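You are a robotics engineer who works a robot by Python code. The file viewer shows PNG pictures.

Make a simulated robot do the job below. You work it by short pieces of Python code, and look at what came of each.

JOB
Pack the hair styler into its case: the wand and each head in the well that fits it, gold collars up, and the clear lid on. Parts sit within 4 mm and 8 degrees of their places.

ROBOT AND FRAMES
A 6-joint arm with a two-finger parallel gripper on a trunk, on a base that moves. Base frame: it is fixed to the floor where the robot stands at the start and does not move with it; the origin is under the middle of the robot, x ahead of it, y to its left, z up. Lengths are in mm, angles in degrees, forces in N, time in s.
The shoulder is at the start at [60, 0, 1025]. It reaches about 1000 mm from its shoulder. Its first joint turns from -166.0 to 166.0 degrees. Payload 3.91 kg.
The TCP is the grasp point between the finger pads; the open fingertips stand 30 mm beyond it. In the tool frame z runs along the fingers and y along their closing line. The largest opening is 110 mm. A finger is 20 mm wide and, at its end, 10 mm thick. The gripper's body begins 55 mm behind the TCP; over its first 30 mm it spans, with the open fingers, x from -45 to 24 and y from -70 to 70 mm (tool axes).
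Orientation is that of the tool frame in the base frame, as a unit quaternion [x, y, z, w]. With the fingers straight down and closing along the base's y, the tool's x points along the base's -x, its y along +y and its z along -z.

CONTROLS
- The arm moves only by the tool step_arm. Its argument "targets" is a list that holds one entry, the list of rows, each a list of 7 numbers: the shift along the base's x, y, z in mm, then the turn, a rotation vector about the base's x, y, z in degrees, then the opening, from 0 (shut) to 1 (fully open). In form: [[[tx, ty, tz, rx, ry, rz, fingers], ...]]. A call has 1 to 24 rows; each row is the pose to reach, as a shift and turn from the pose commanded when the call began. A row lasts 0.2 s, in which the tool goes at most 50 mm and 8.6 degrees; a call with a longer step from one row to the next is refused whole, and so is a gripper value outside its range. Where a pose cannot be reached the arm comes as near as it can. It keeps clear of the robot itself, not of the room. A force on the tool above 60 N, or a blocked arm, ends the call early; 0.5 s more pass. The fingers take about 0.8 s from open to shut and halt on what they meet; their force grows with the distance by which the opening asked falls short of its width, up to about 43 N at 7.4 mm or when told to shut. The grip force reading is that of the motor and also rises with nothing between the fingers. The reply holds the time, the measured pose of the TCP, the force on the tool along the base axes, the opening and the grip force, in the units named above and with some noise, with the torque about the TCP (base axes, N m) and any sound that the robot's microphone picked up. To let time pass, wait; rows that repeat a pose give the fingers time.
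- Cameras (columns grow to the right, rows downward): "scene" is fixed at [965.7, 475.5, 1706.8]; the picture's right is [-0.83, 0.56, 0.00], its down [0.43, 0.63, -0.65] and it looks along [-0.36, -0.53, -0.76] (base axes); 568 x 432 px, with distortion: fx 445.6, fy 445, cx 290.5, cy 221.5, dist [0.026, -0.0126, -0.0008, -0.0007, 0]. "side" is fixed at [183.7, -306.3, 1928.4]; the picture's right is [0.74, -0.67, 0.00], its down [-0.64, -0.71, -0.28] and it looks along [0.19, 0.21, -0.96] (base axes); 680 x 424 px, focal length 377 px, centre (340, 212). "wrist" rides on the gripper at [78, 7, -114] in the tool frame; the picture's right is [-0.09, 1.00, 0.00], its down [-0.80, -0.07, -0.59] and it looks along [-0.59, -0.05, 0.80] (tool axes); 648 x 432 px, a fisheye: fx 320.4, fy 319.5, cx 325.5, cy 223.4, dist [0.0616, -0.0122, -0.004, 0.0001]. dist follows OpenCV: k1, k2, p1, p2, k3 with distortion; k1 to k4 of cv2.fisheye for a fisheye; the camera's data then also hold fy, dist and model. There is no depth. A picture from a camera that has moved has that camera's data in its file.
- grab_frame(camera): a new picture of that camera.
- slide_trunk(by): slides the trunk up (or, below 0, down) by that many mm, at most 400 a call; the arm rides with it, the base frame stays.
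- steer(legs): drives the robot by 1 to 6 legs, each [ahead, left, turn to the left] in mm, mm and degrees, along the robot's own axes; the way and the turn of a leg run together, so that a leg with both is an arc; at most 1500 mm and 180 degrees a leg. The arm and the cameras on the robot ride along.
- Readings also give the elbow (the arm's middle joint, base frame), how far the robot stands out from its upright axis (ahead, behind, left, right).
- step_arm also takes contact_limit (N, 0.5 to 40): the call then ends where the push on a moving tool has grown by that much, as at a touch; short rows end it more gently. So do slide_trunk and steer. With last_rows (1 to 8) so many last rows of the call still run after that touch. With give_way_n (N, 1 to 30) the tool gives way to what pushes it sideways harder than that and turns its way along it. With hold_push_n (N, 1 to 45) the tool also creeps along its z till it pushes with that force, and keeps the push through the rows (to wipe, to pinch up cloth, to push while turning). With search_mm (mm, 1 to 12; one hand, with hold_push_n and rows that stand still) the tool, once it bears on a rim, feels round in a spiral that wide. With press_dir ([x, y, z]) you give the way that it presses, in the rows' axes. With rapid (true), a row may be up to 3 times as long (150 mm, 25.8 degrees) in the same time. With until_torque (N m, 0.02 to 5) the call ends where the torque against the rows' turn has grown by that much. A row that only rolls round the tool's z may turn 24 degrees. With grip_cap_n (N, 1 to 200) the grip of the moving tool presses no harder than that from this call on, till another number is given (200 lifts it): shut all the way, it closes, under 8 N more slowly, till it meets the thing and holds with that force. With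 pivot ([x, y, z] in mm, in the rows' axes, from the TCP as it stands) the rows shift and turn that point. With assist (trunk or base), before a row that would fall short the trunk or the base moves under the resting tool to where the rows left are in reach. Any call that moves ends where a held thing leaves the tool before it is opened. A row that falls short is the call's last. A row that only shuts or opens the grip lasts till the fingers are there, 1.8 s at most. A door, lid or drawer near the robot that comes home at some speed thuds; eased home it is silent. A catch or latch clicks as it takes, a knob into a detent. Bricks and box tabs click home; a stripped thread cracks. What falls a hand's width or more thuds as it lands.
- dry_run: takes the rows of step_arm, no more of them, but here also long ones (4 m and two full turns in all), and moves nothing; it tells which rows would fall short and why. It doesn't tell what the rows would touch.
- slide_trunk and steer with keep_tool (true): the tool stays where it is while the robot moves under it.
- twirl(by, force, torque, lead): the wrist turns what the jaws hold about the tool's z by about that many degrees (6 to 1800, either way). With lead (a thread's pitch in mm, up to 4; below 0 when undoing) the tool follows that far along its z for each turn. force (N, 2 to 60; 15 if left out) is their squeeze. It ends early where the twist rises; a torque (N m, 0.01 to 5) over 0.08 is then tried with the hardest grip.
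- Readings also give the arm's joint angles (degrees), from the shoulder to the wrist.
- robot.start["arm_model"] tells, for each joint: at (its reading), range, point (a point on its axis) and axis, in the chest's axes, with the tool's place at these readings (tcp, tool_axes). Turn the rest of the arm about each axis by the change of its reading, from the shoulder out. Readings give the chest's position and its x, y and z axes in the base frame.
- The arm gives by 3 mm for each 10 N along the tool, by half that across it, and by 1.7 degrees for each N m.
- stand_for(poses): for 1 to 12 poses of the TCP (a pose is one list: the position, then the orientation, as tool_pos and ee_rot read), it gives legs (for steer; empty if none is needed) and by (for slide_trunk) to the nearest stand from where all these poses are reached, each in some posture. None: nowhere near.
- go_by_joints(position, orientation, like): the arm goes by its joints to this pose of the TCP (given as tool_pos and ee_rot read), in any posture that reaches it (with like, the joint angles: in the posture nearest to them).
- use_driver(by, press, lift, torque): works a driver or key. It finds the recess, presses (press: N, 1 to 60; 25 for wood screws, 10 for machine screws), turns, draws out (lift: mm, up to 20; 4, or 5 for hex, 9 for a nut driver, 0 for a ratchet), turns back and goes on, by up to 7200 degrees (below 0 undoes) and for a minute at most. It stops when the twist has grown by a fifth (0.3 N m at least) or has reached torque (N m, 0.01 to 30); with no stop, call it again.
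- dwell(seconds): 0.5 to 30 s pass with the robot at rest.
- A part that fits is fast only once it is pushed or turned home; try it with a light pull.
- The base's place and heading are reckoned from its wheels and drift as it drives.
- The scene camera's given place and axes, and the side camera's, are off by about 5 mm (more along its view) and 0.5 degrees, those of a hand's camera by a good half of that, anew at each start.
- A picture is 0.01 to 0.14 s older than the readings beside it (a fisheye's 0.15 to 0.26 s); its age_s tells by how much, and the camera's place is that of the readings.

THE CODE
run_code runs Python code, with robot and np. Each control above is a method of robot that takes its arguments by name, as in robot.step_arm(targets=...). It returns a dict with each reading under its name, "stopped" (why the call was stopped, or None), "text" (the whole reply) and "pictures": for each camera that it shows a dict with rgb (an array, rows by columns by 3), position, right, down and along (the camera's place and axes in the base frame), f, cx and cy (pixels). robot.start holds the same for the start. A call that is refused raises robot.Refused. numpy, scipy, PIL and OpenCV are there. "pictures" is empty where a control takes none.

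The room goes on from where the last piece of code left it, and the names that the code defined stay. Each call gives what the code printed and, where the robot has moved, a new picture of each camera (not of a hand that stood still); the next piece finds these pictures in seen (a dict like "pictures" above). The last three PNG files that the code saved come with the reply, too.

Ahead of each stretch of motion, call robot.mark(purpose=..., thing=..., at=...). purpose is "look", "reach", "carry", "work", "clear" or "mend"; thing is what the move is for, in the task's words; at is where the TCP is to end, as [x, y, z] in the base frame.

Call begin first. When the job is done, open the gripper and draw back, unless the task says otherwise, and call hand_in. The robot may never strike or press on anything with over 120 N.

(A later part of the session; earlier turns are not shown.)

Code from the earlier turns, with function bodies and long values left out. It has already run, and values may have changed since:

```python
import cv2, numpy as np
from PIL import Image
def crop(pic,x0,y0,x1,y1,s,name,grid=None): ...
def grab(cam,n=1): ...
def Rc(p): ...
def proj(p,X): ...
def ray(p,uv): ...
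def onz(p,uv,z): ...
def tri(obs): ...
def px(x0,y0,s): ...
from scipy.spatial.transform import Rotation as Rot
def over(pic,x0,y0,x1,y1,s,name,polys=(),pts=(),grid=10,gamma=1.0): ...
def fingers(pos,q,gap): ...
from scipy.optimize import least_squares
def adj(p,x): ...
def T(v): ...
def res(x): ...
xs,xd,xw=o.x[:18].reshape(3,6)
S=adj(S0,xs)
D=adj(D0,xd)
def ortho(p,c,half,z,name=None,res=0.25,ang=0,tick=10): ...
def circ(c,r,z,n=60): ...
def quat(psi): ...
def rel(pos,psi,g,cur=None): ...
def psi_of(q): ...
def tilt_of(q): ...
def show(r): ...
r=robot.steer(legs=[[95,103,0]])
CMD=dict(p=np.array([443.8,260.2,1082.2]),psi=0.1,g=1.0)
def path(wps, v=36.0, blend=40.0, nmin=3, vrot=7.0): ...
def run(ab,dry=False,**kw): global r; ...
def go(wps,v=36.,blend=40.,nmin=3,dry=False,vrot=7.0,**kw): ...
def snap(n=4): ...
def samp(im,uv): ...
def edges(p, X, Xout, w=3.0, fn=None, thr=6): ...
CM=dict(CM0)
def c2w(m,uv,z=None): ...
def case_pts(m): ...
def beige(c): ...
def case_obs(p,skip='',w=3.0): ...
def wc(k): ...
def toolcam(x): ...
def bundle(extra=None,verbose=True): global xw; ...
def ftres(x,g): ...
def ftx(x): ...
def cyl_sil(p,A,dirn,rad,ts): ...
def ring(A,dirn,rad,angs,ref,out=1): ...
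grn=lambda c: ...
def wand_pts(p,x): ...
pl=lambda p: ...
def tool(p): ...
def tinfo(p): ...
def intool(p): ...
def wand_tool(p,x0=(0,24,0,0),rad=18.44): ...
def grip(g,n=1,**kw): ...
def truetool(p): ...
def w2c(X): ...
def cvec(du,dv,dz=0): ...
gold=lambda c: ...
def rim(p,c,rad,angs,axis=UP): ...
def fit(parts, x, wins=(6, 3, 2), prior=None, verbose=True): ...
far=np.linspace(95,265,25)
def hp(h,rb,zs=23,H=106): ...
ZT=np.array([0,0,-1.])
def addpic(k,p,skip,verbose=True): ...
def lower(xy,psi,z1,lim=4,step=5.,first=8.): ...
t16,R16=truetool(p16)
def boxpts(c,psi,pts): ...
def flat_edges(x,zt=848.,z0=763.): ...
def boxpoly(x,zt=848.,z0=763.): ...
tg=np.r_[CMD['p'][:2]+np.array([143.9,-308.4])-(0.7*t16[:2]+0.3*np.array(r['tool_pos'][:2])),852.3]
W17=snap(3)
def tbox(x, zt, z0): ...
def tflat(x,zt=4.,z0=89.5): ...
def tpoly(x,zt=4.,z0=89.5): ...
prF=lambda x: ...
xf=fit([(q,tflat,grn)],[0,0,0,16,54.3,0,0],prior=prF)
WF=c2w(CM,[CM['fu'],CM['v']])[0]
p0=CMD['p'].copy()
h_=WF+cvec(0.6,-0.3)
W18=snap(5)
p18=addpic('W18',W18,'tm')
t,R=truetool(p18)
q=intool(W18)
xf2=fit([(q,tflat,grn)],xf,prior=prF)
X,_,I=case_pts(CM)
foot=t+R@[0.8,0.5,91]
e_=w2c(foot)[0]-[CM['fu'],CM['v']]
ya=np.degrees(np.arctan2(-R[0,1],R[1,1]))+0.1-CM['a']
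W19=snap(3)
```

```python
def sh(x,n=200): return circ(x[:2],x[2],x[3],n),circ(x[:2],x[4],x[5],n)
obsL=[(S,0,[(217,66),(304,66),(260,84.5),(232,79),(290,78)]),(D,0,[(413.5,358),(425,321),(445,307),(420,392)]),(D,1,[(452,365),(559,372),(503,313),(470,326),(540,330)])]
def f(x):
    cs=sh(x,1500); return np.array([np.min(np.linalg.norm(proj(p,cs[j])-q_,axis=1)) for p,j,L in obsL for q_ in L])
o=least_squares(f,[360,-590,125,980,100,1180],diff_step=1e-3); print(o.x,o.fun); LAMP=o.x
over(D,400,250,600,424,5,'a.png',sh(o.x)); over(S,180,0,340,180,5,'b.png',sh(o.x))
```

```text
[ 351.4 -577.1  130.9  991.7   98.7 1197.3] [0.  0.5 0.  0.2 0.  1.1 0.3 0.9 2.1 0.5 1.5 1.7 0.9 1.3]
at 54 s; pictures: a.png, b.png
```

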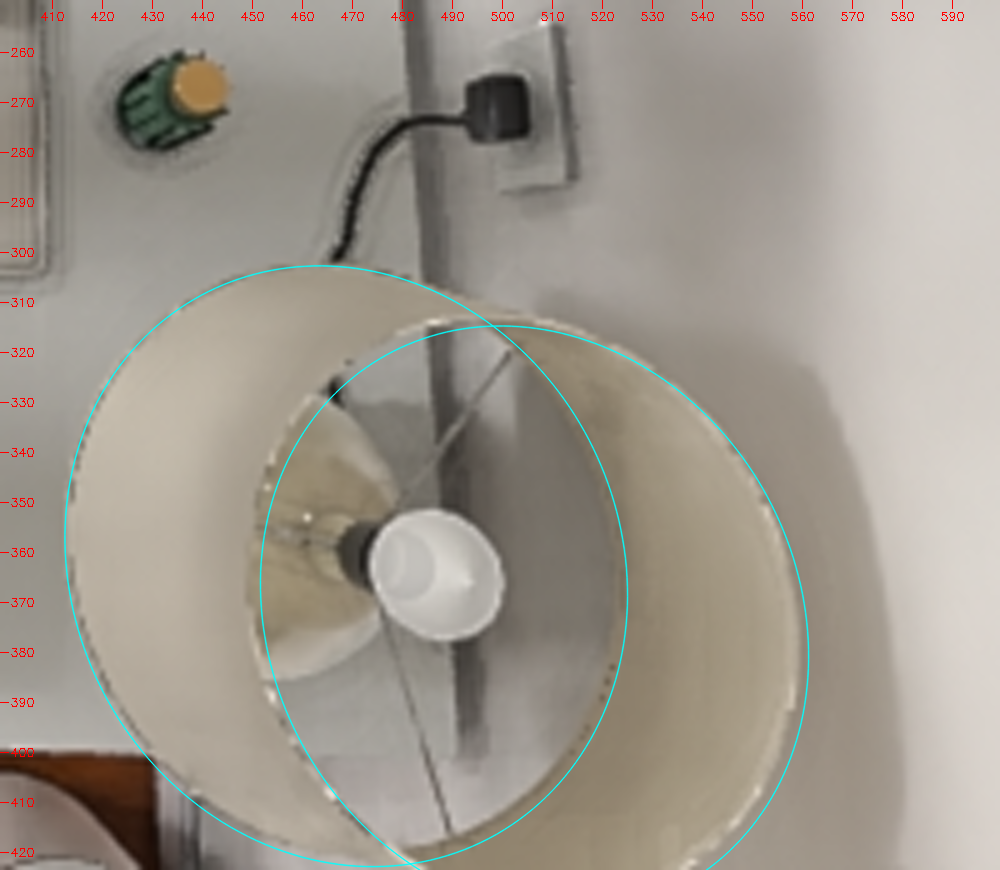

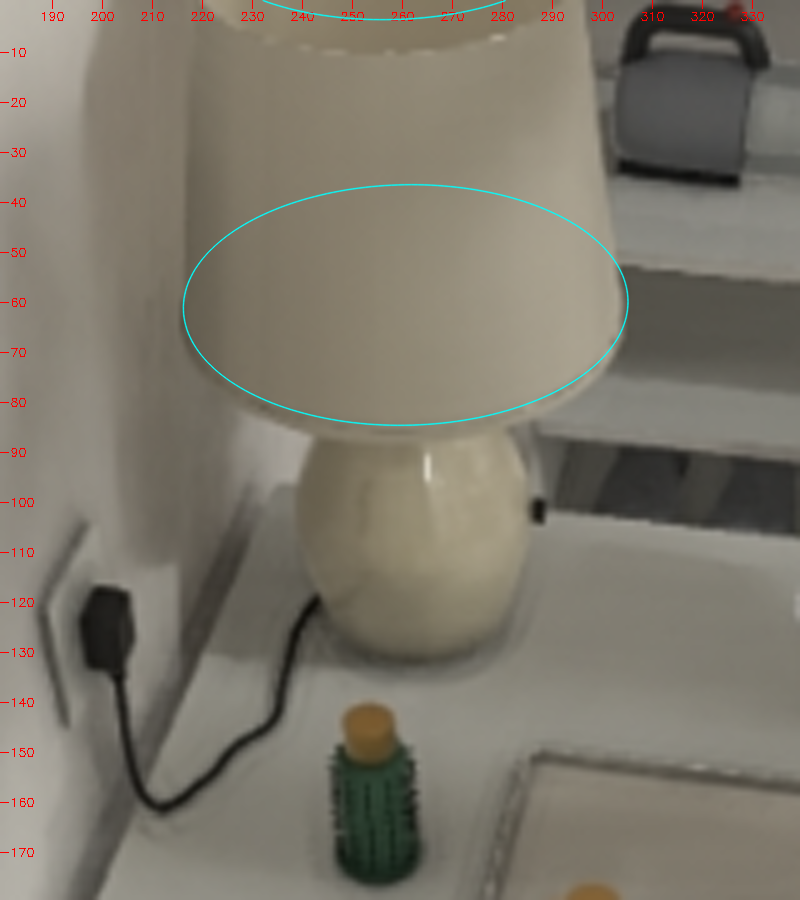

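```python
def lower(xy,psi,z1,lim=4,step=5.,first=8.):
    z0=CMD['p'][2]; n=int(np.ceil((z0-z1)/step)); zs=np.linspace(z0,z1,n+1)[1:]; ab=[]
    for z in zs:
        f=min(1,(z0-z)/first); ab.append(np.r_[CMD['p'][:2]+f*(np.array(xy[:2])-CMD['p'][:2]),z,CMD['psi']+f*(psi-CMD['psi']),CMD['g']])
    rr=run(np.array(ab),contact_limit=lim)
    if rr['stopped'] and 'row\'s line' in rr['stopped'] and z0-rr['tool_pos'][2]>first: CMD['p'][:2]=xy[:2]; CMD['psi']=psi
    return rr
CMD['p']=np.r_[(h_+cvec(-e_[0],-e_[1]))[:2],863.4]; CMD['psi']=42-ya
robot.mark(purpose='clear',thing='flat head',at=[597,81,930])
p0=CMD['p']+cvec(0.4,0)
run(np.array([np.r_[p0,42,0.62]]*2))
robot.mark(purpose='reach',thing='round brush head',at=[499,-392,853])
go([(p0+[0,0,85],42,0.64),([508,-360,950],6,0.66),([499,-391,928],5,0.66)],v=40,blend=[35,25])
W20=snap(5); print(tinfo(W20))
crop(W20,220,20,440,280,5,'a.png',10)
S2=grab('scene',6); crop(S2,255,210,370,345,7,'b.png',10)
```

```text
t 54.9 stop None pos [597.2, 81.0, 864.2] psi 41.84 tilt [-0.09, -0.4] F [1.2, 0.0, 0.2] T [-0.01, -0.03, -0.01] gap 67.8 grip 0.0 J [-5.9, 41.6, 0.0, 99.2, -0.5, 39.4, -35.6] chest [96.5, 101.6, 1025.1]
  > joints allow a turn about the tool's z of: [200.0, -130.0]
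t 59.2 stop None pos [499.3, -389.5, 928.1] psi 5.04 tilt [-0.46, 0.09] F [-0.6, -0.1, -0.4] T [0.01, 0.0, -0.01] gap 72.0 grip 0.0 J [48.6, 49.8, 0.0, 66.9, -0.3, 63.5, -53.5] chest [95.1, 99.8, 1025.6]
  > joints allow a turn about the tool's z of: [220.0, -120.0]
(array([ 499.8, -389.5,  928.9]), np.float64(4.915151156433407), array([-0.6,  0.1]))
at 59 s; pictures: scene, wrist, side, a.png, b.png
```

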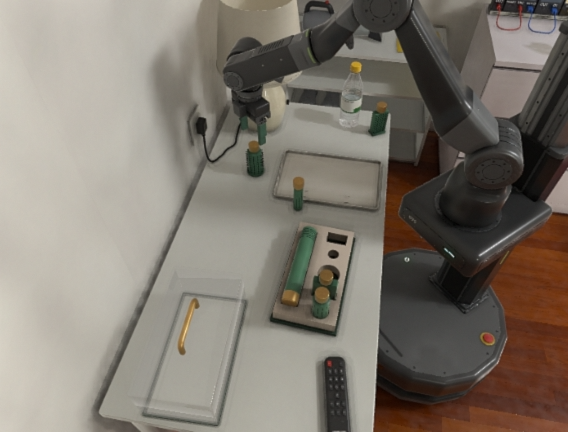

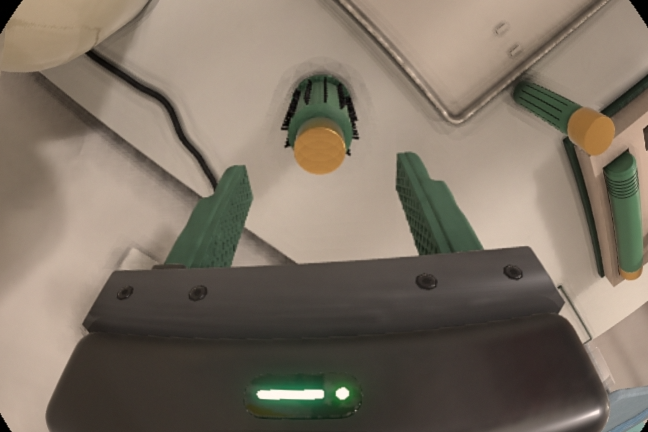

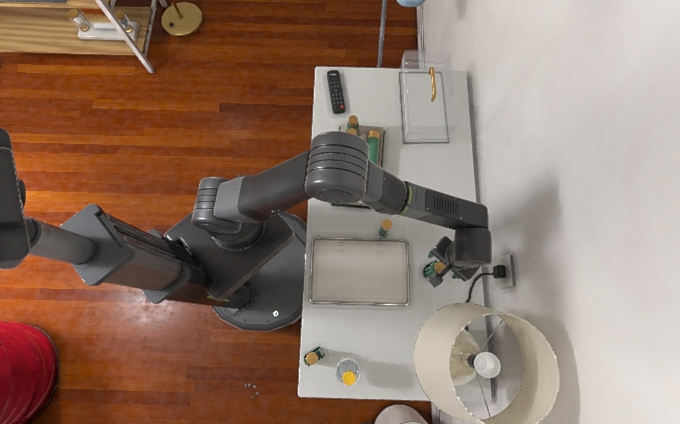

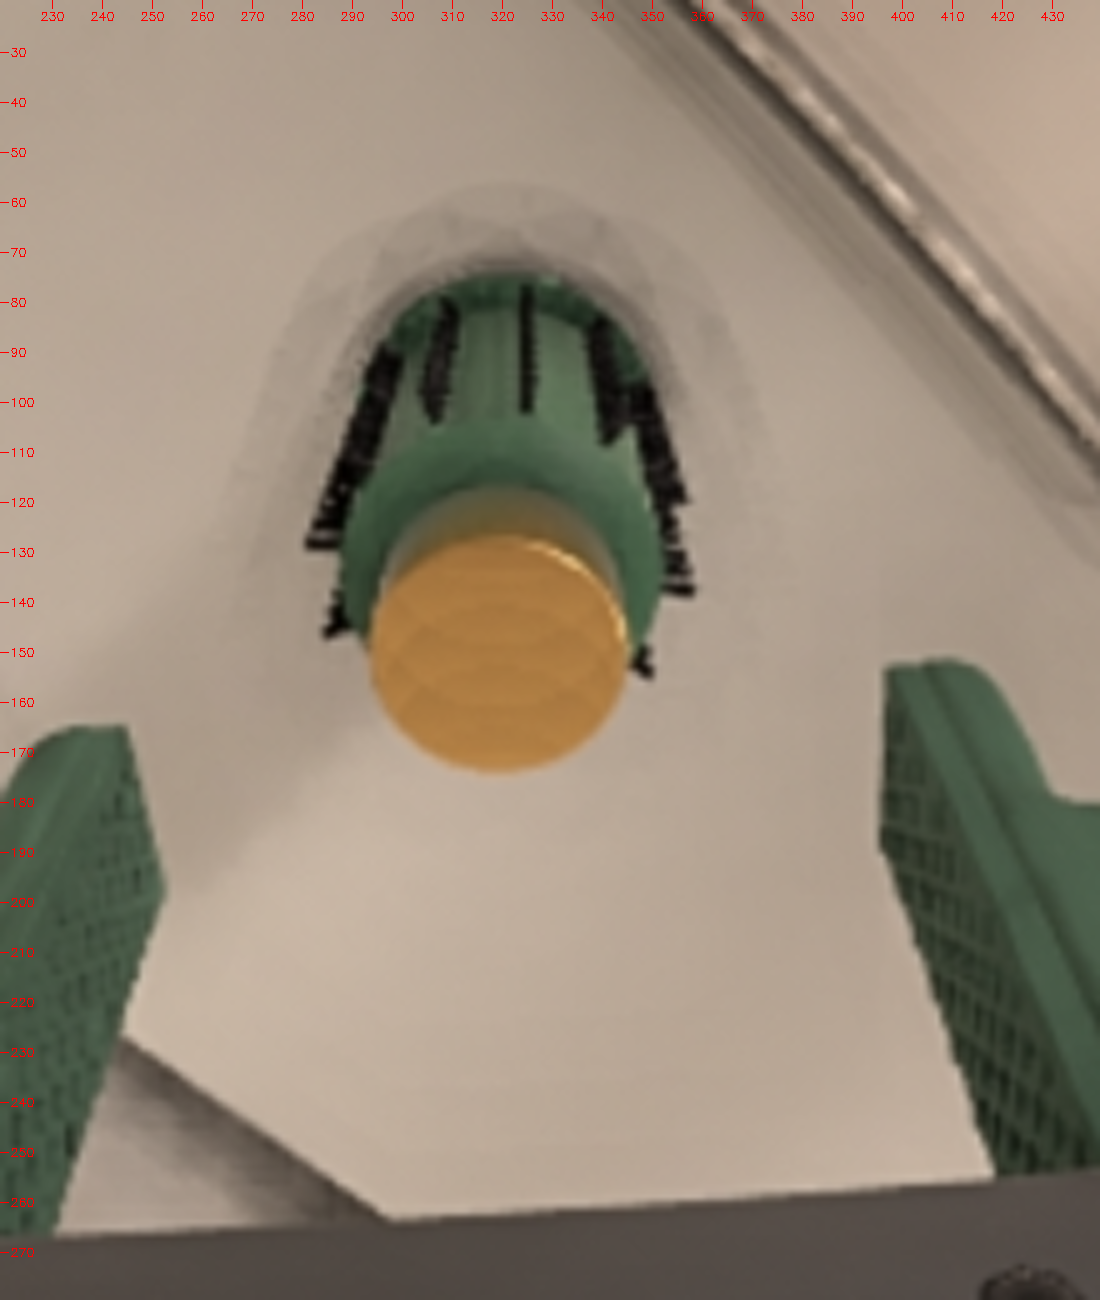

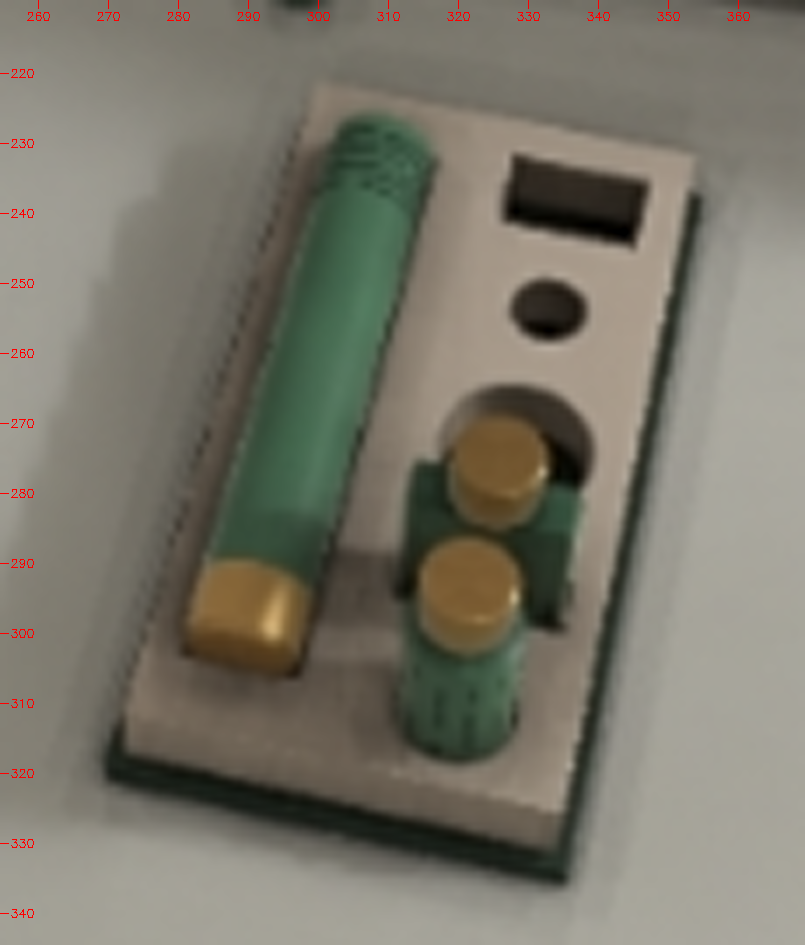

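```python
p20=adj(W20,xw); t,R=truetool(p20)
hL=fit([(p20,(lambda x:rim(p20,np.r_[x[:2],869.5],x[2],far)),gold)],[498,-391,15])
print(t,hL[:2]-t[:2])
tg=np.r_[CMD['p'][:2]+hL[:2]-(0.7*t[:2]+0.3*np.array(r['tool_pos'][:2])),852.3]
over(p20,260,50,390,190,7,'a.png',[circ(hL,15,869.5),circ(hL,25,763),circ(hL,25,768),circ(hL,20,848),circ(hL,25,838)])
if np.linalg.norm(tg[:2]-CMD['p'][:2])<5:
    go([(tg+[0,0,45],5,0.64),(tg,5,0.6)],v=22,blend=15)
    grip(0); W21=snap(3)
    crop(W21,240,60,410,270,5,'b.png',10)
```

```text
[499.36, -391.01, 14.75] rms 0.09 [25]
[ 499.8 -389.5  928.9] [-0.4 -1.6]
t 61.3 stop None pos [499.4, -391.6, 852.8] psi 5.16 tilt [-0.57, -0.14] F [0.1, -0.1, -0.4] T [0.0, -0.02, -0.01] gap 70.2 grip 0.0 J [48.7, 56.2, 0.0, 68.8, -0.7, 55.2, -53.2] chest [95.2, 99.7, 1025.6]
  > joints allow a turn about the tool's z of: [220.0, -120.0]
t 62.4 stop None pos [499.3, -391.2, 852.6] psi 5.16 tilt [-0.45, -0.25] F [-0.1, 0.4, -0.3] T [0.0, -0.02, 0.0] gap 50.6 grip 42.6 J [48.7, 56.1, 0.0, 68.9, -0.6, 55.0, -53.3] chest [95.2, 99.7, 1025.6]
  > mean force: [0.17, 0.05, 0.23]
  > joints allow a turn about the tool's z of: [220.0, -120.0]
at 62 s; pictures: scene, wrist, side, a.png, b.png
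```

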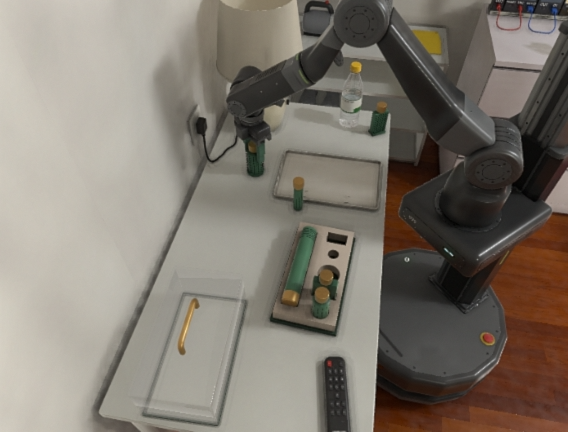

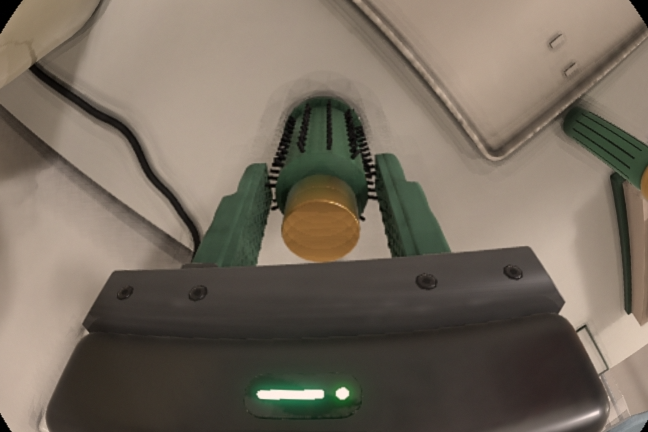

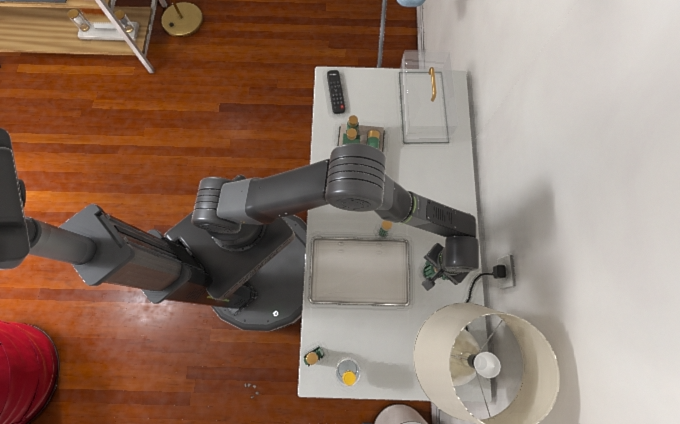

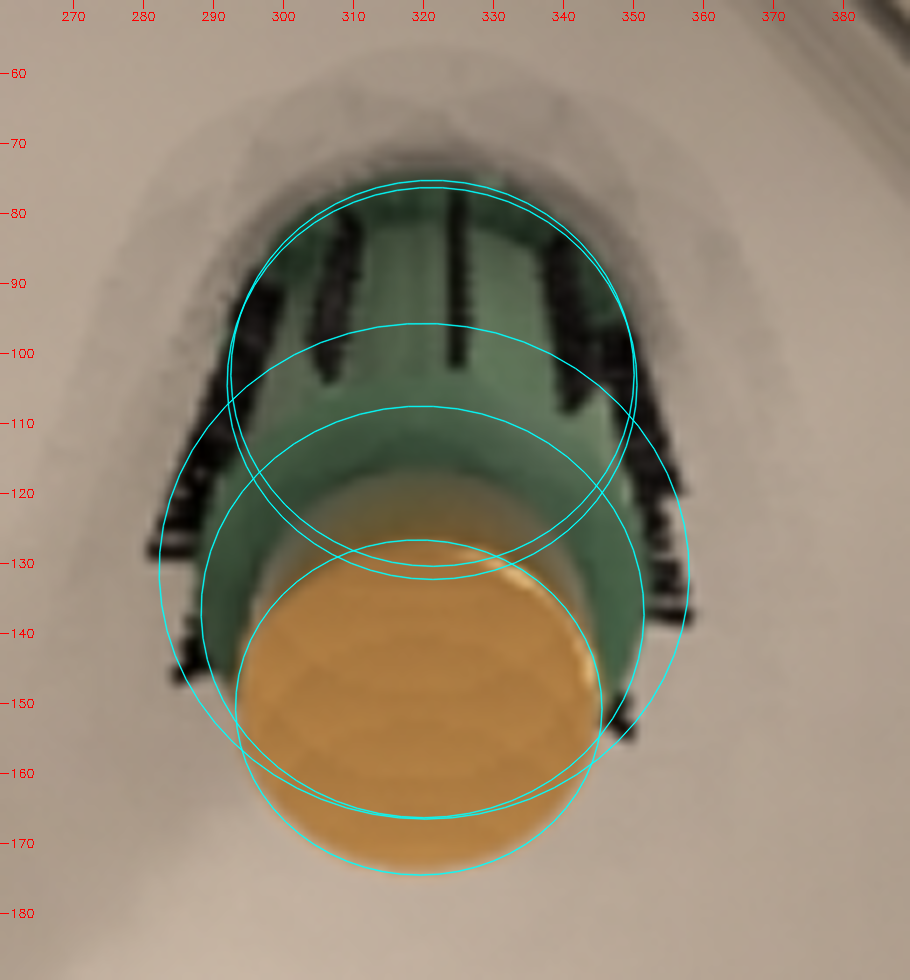

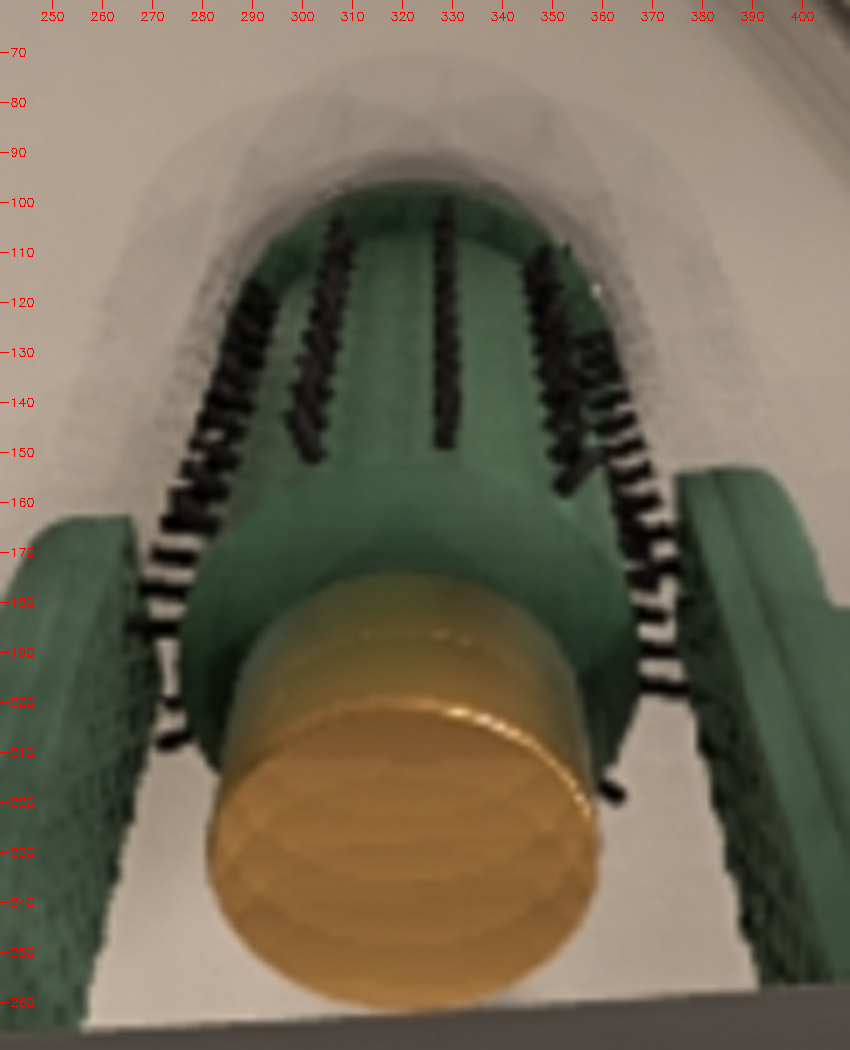

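```python
WL=c2w(CM,[CM['lu'],CM['v']])[0]; print(WL)
robot.mark(purpose='carry',thing='round brush head',at=[WL[0],WL[1],863])
p0=CMD['p'].copy(); h_=WL+cvec(-0.3,-0.3)
go([([p0[0],p0[1],870],5,0),([p0[0]+4,p0[1]+6,938],5,0),([572,-210,938],22,0),([h_[0]-1,h_[1]-16,936],42,0),([h_[0],h_[1],902],42,0)],v=36,blend=[8,35,80,22])
W22=snap(5); print(tinfo(W22))
p22=addpic('W22',W22,'tmf'); t,R=truetool(p22); q=intool(W22)
zb=90.
angs=np.r_[np.linspace(-52,-40,4),np.linspace(-28,-8,6),np.linspace(0,20,6),np.linspace(28,40,4)]
xb=fit([(q,(lambda x:rim(q,np.r_[x[:2],zb],x[2],np.linspace(-42,42,25),ZT)),lambda c:-c[...,1])],[0,0,25.3],prior=lambda x:[(x[2]-25.3)*3],wins=(4,2,2))
xt=fit([(q,(lambda x:rim(q,x[:3],14.9,np.r_[np.linspace(100,150,10),np.linspace(210,260,10),np.linspace(-55,55,20)],ZT)),None)],[0,0,-16])
X,_,I=case_pts(CM)
over(p22,240,60,410,270,6,'a.png',[circ(xb,xb[2],zb)@R.T+t],pts=X[I=='l'])
foot=t+R@np.r_[xb[:2],zb]; print('foot',foot,w2c(foot)-[CM['lu'],CM['v']])
```

```text
[554.3  42.6 800.5]
t 67.0 stop None pos [555.1, 44.1, 903.0] psi 41.73 tilt [-0.17, -0.19] F [0.5, 0.9, -0.6] T [-0.02, -0.01, 0.01] gap 50.6 grip 43.0 J [-1.1, 33.8, 0.0, 104.8, -0.4, 41.5, -40.4] chest [95.2, 101.2, 1025.6]
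  > joints allow a turn about the tool's z of: [210.0, -130.0]
(array([555.1,  43.5, 903.4]), np.float64(41.70143485700133), array([-0.1, -0.2]))
xw [1.7, 0.71, 4.97, 0.18, -0.03, 0.13] {'x': 570.82, 'y': -1.76, 'a': 42.0, 'z': 800.63, 'v': 44.0, 'ru': -92.3, 'rw': 31.78, 'rl': 51.78, 'su': -42.4, 'sd': 27.83, 'lu': 17.51, 'ld': 53.7, 'fu': 74.61, 'fw': 19.86, 'fl': 58.01, 'mu': 119.56, 'md': 39.48, 'tu': 11.35, 'tv': -27.75, 'tl': 221.61, 'tw': 39.99} W22 [0.11, -0.43, -0.2, -0.1, -0.0, -0.03]
[-0.23, 0.34, 25.36] rms 0.18 [25]
[-0.74, -0.03, -15.01] rms 1.06 [28]
foot [554.2  43.1 813.2] [[0.2 0.5]]
at 67 s; pictures: scene, wrist, side, a.png
```

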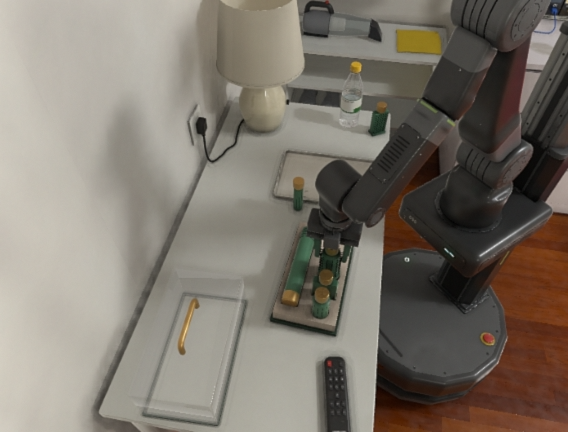

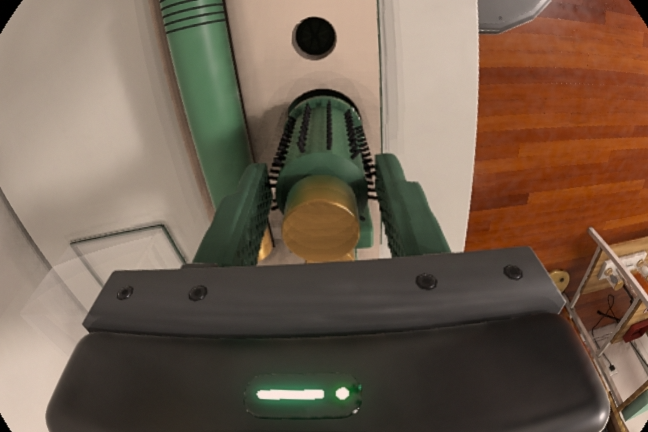

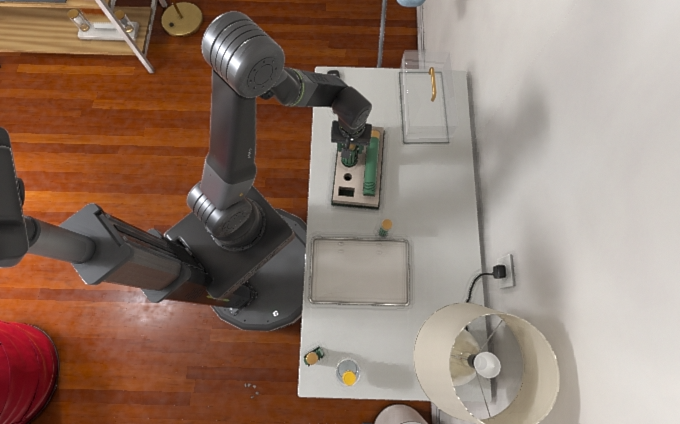

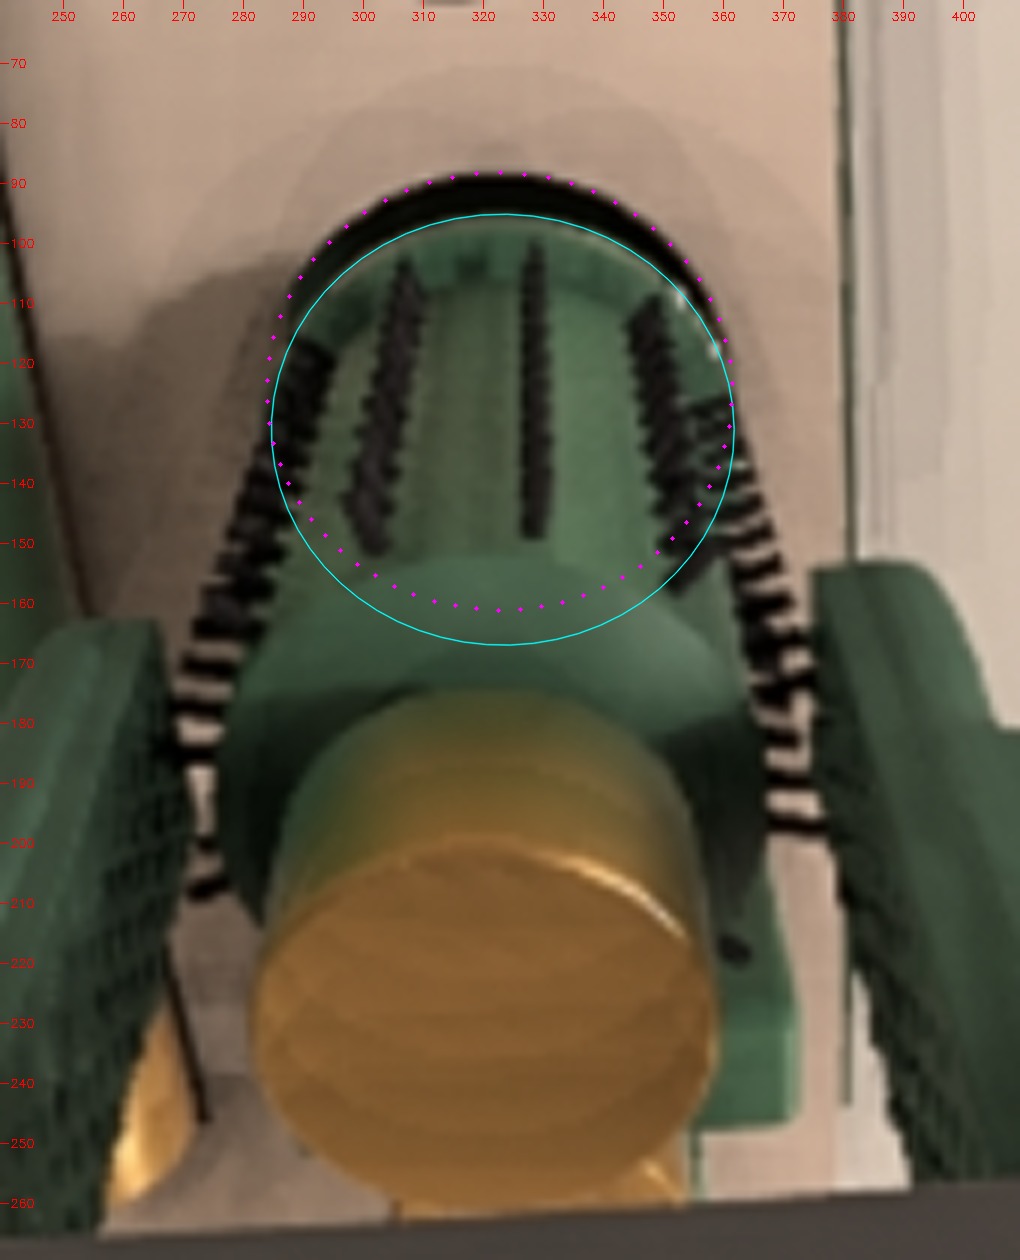

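```python
lower(CMD['p']+cvec(0.15,-0.3),42,858,lim=4)
W23=snap(3); print(tinfo(W23))
```

```text
t 69.4 stop stopped in row 9: the force on the tool changed by as much as was asked; the commanded pose now lies on the row's line, as far along as the tool got pos [554.9, 43.6, 864.7] psi 41.73 tilt [-0.17, -0.19] F [0.4, -0.9, 0.5] T [-0.01, 0.03, -0.01] gap 50.6 grip 43.1 J [-1.1, 38.6, 0.0, 105.9, -0.4, 35.6, -40.3] chest [95.3, 101.2, 1025.6]
  > joints allow a turn about the tool's z of: [210.0, -130.0]
  > stopped in row 9: the force on the tool changed by as much as was asked; the commanded pose now lies on the row's line, as far along as the tool got
(array([555.2,  42.7, 865.5]), np.float64(41.75921648472282), array([-0.2, -0.2]))
at 69 s; pictures: scene, wrist, side
```

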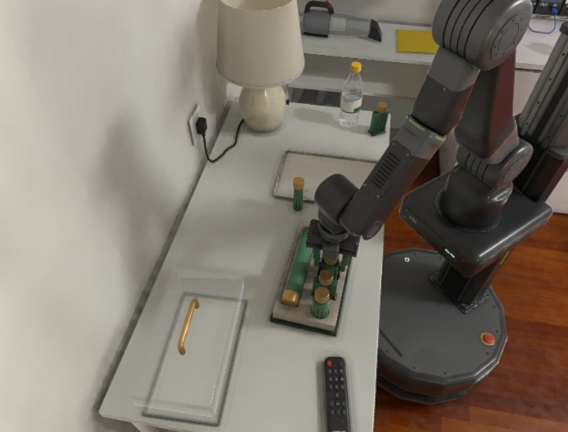

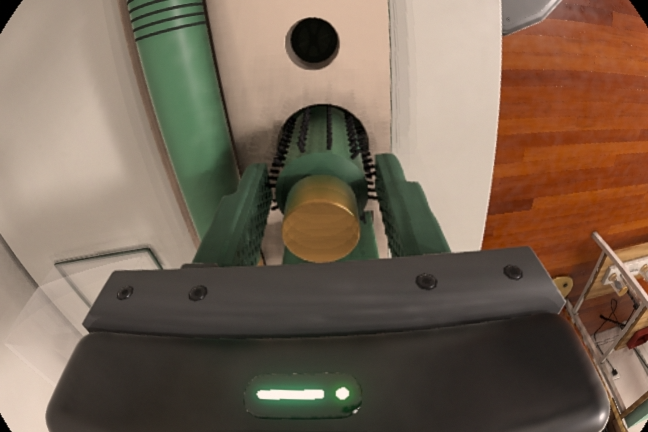

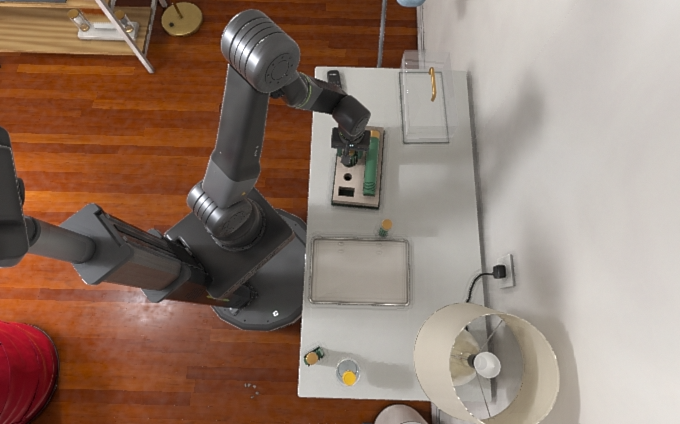

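```python
robot.mark(purpose='clear',thing='round brush head',at=[554,43,930])
p0=CMD['p']+[0,0,-0.8]
run(np.array([np.r_[p0,42,0.59]]*2))
robot.mark(purpose='reach',thing='thin barrel head',at=[475,-201,850])
go([(p0+[0,0,82],42,0.59),([481,-182,946],42,0.48),([475,-200.5,926],42,0.48)],v=38,blend=[35,20])
W24=snap(5); p24=adj(W24,xw); t,R=truetool(p24)
h=fit([(p24,(lambda x:rim(p24,np.r_[x[:2],869.],x[2],far)),gold)],[475,-201,15]); print(t,h[:2]-t[:2])
over(p24,260,50,390,190,7,'a.png',[circ(h,15,869),circ(h,12,762)])
S3=grab('scene',6); crop(S3,255,210,370,345,7,'b.png',10)
```

```text
t 70.2 stop None pos [554.8, 42.9, 864.7] psi 41.73 tilt [-0.21, -0.08] F [-0.5, -1.1, -0.6] T [-0.01, 0.0, -0.01] gap 64.7 grip 0.1 J [-1.0, 38.8, 0.0, 105.8, -0.4, 35.6, -40.4] chest [95.3, 101.2, 1025.6]
  > joints allow a turn about the tool's z of: [210.0, -130.0]
t 73.6 stop None pos [474.9, -199.2, 927.0] psi 41.84 tilt [-0.24, -0.34] F [-0.2, 0.1, -0.8] T [0.0, 0.0, 0.01] gap 52.7 grip 0.0 J [34.6, 34.0, 0.0, 98.0, -0.5, 48.0, -76.0] chest [95.6, 101.5, 1025.1]
  > joints allow a turn about the tool's z of: [240.0, -90.0]
[475.99, -201.39, 14.78] rms 0.06 [25]
[ 475.3 -200.8  926.9] [ 0.7 -0.6]
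at 74 s; pictures: scene, wrist, side, a.png, b.png
```

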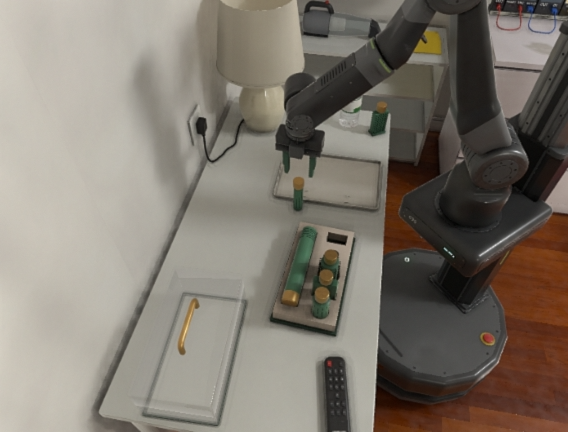

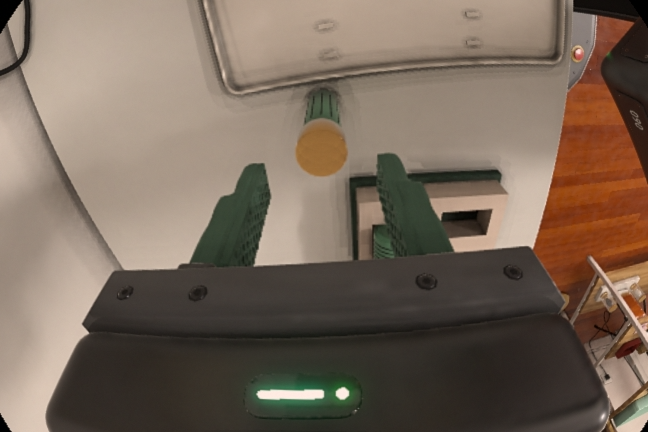

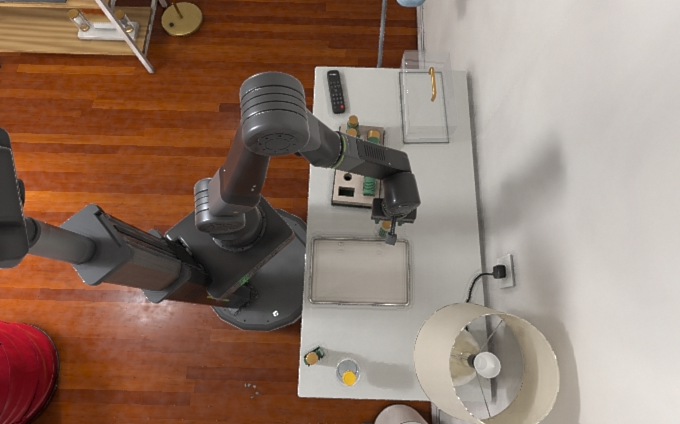

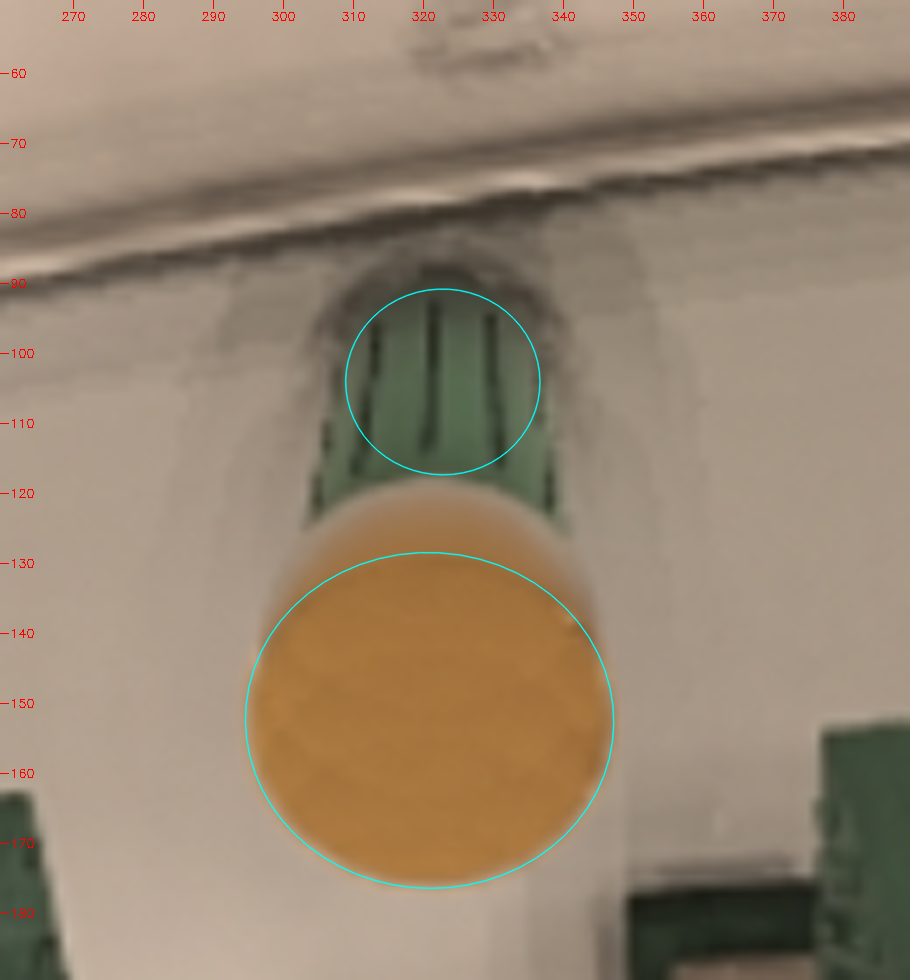

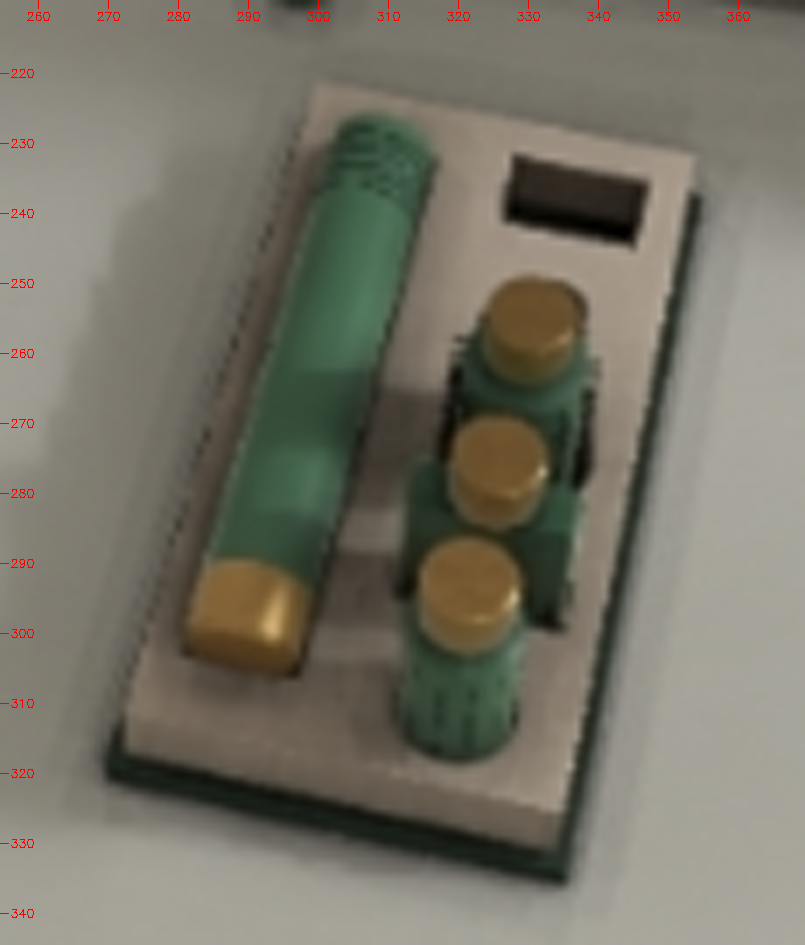

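```python
tg=np.r_[CMD['p'][:2]+h[:2]-(0.7*t[:2]+0.3*np.array(r['tool_pos'][:2])),851.3]
go([(tg+[0,0,45],42,0.45),(tg,42,0.41)],v=22,blend=15)
grip(0); W25=snap(2); zg=r['tool_pos'][2]
robot.mark(purpose='carry',thing='thin barrel head',at=[510,2.6,863])
go([(tg+[0,0,8],42,0)],v=4); W26=snap(3)
Image.fromarray(np.hstack([W25['rgb'][40:280,230:420],W26['rgb'][40:280,230:420]])).resize((1330,840),Image.BICUBIC).save('a.png')
def collar(p,x0=(0,0,-17),rad=14.9):
    q=intool(p); return fit([(q,(lambda x:rim(q,x[:3],rad,np.r_[np.linspace(105,135,10),np.linspace(225,255,10),np.linspace(-55,55,20)],ZT)),None)],x0)
collar(W25);collar(W26)
```

```text
t 75.1 stop None pos [475.9, -201.0, 851.4] psi 41.94 tilt [-0.28, -0.23] F [-0.1, 0.4, -0.1] T [-0.02, -0.01, 0.0] gap 45.8 grip 0.0 J [34.6, 43.0, 0.0, 99.9, -0.5, 37.2, -76.0] chest [95.8, 101.3, 1025.1]
  > joints allow a turn about the tool's z of: [250.0, -90.0]
t 76.2 stop None pos [476.2, -201.2, 851.9] psi 41.84 tilt [-0.26, 0.03] F [0.1, 0.5, 2.4] T [0.05, 0.01, 0.01] gap 28.1 grip 43.1 J [34.7, 43.0, 0.0, 99.7, -0.4, 37.4, -76.2] chest [95.6, 101.5, 1025.2]
  > mean force: [-0.05, 0.48, 0.6]
  > joints allow a turn about the tool's z of: [250.0, -90.0]
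t 77.5 stop None pos [475.8, -199.7, 858.1] psi 41.84 tilt [-0.32, -0.12] F [-0.2, 0.4, -0.6] T [-0.01, 0.03, 0.01] gap 28.1 grip 42.8 J [34.7, 42.0, 0.0, 99.6, -0.4, 38.5, -76.1] chest [95.7, 101.4, 1025.1]
  > joints allow a turn about the tool's z of: [250.0, -90.0]
[-2.43, 0.05, -15.3] rms 0.81 [34]
[-2.39, 0.02, -15.36] rms 0.76 [31]
at 77 s; pictures: scene, wrist, side, a.png
```

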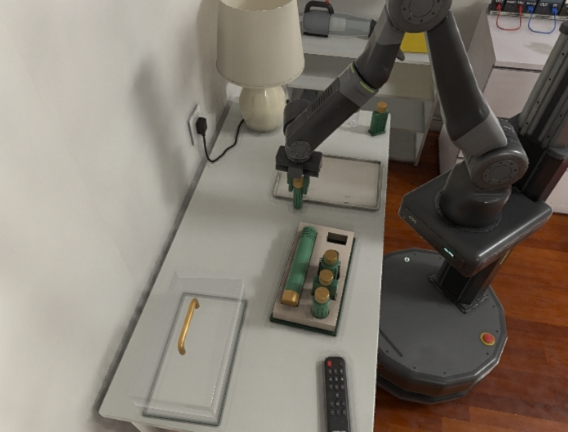

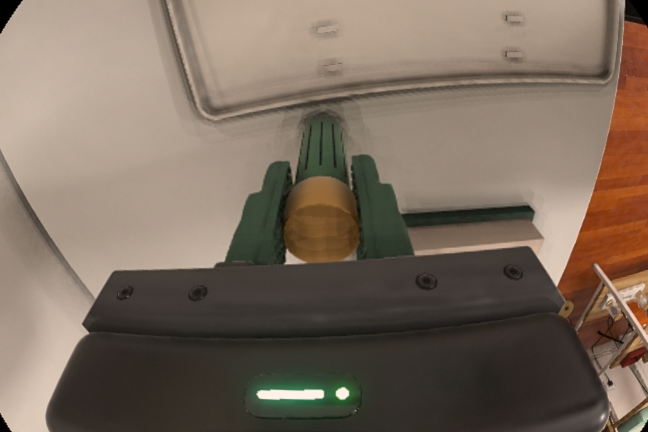

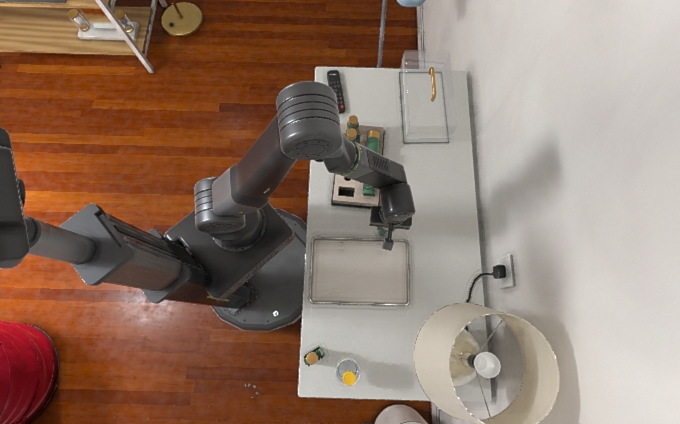

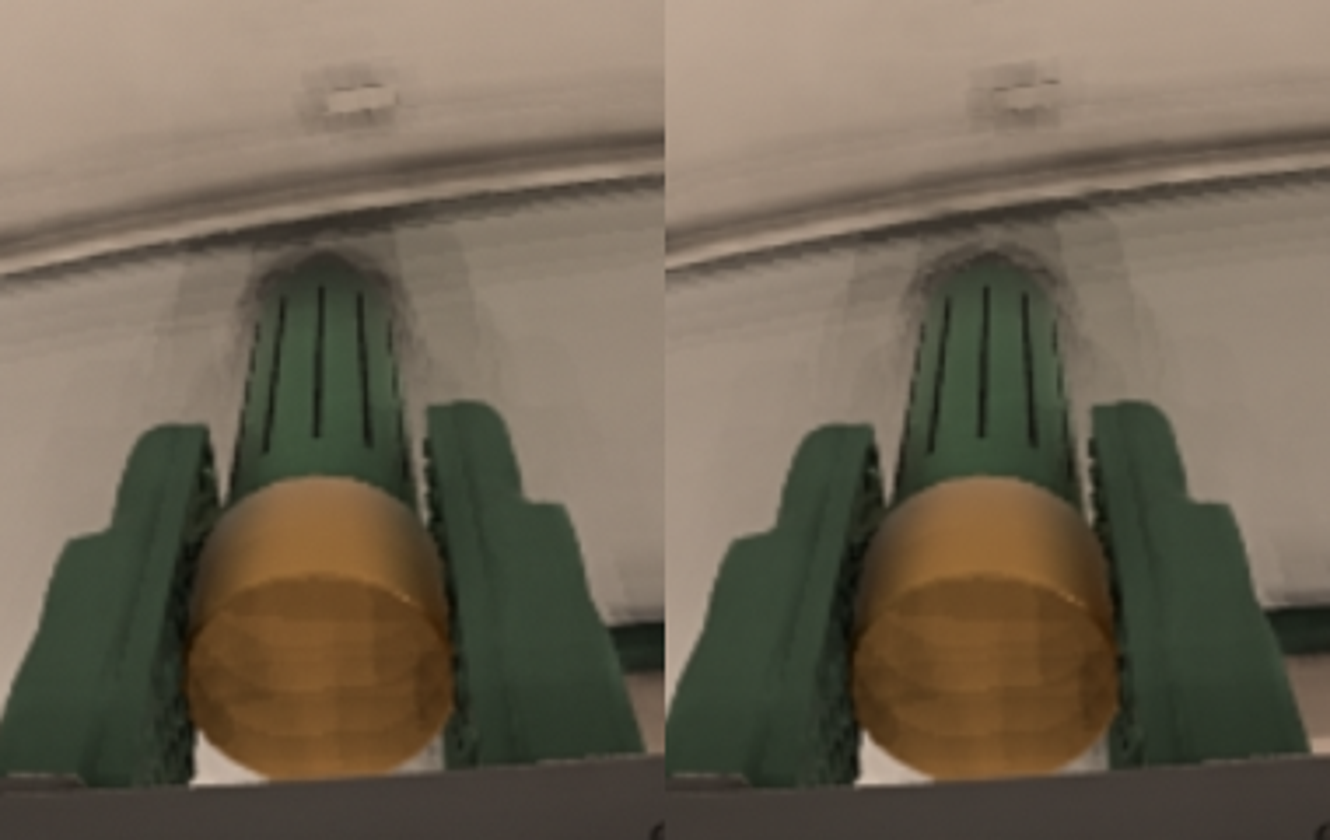

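```python
WS=c2w(CM,[CM['su'],CM['v']])[0]; print(WS)
p0=CMD['p'].copy(); h_=WS+cvec(-0.5,-0.3)
go([([p0[0],p0[1],932],42,0),([h_[0]-2,h_[1]-14,932],42,0),([h_[0],h_[1],900],42,0)],v=24,blend=[35,22])
W27=snap(5); print(tinfo(W27))
p27=addpic('W27',W27,'tmfl'); t,R=truetool(p27); q=intool(W27)
zb=89.5
xb=fit([(q,(lambda x:rim(q,np.r_[x[:2],zb],x[2],np.linspace(-65,65,25),ZT)),lambda c:-c[...,1])],[0,0,12.3],prior=lambda x:[(x[2]-12.3)*1],wins=(4,2,2))
collar(W27)
X,_,I=case_pts(CM)
over(p27,270,80,380,200,9,'a.png',[circ(xb,xb[2],zb)@R.T+t],pts=X[I=='s'])
foot=t+R@np.r_[xb[:2],zb]; print('foot',foot,w2c(foot)-[CM['su'],CM['v']])
```

```text
[509.9   2.6 800.6]
t 81.1 stop None pos [510.1, 2.0, 900.5] psi 41.84 tilt [-0.32, -0.12] F [-0.1, -0.7, -0.5] T [-0.01, 0.02, 0.0] gap 28.1 grip 43.6 J [5.2, 31.0, 0.0, 110.8, -0.3, 38.5, -46.8] chest [95.8, 100.8, 1024.8]
  > joints allow a turn about the tool's z of: [220.0, -120.0]
(array([508.3,   2.8, 900.6]), np.float64(41.90238911240063), array([-0.4, -0.2]))
xw [1.68, 0.7, 4.98, 0.18, -0.03, 0.12] {'x': 570.72, 'y': -1.78, 'a': 42.0, 'z': 800.61, 'v': 44.0, 'ru': -92.3, 'rw': 31.79, 'rl': 51.82, 'su': -42.37, 'sd': 27.83, 'lu': 17.53, 'ld': 53.7, 'fu': 74.64, 'fw': 19.86, 'fl': 58.01, 'mu': 119.57, 'md': 39.48, 'tu': 11.36, 'tv': -27.75, 'tl': 221.6, 'tw': 39.99} W27 [-0.29, 0.31, 0.26, 0.08, 0.06, 0.01]
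[-0.28, -0.13, 12.48] rms 0.19 [24]
[-0.32, 0.14, -18.78] rms 0.9 [24]
foot [508.8   2.6 811.2] [[-0.7  0.7]]
at 81 s; pictures: scene, wrist, side, a.png
```

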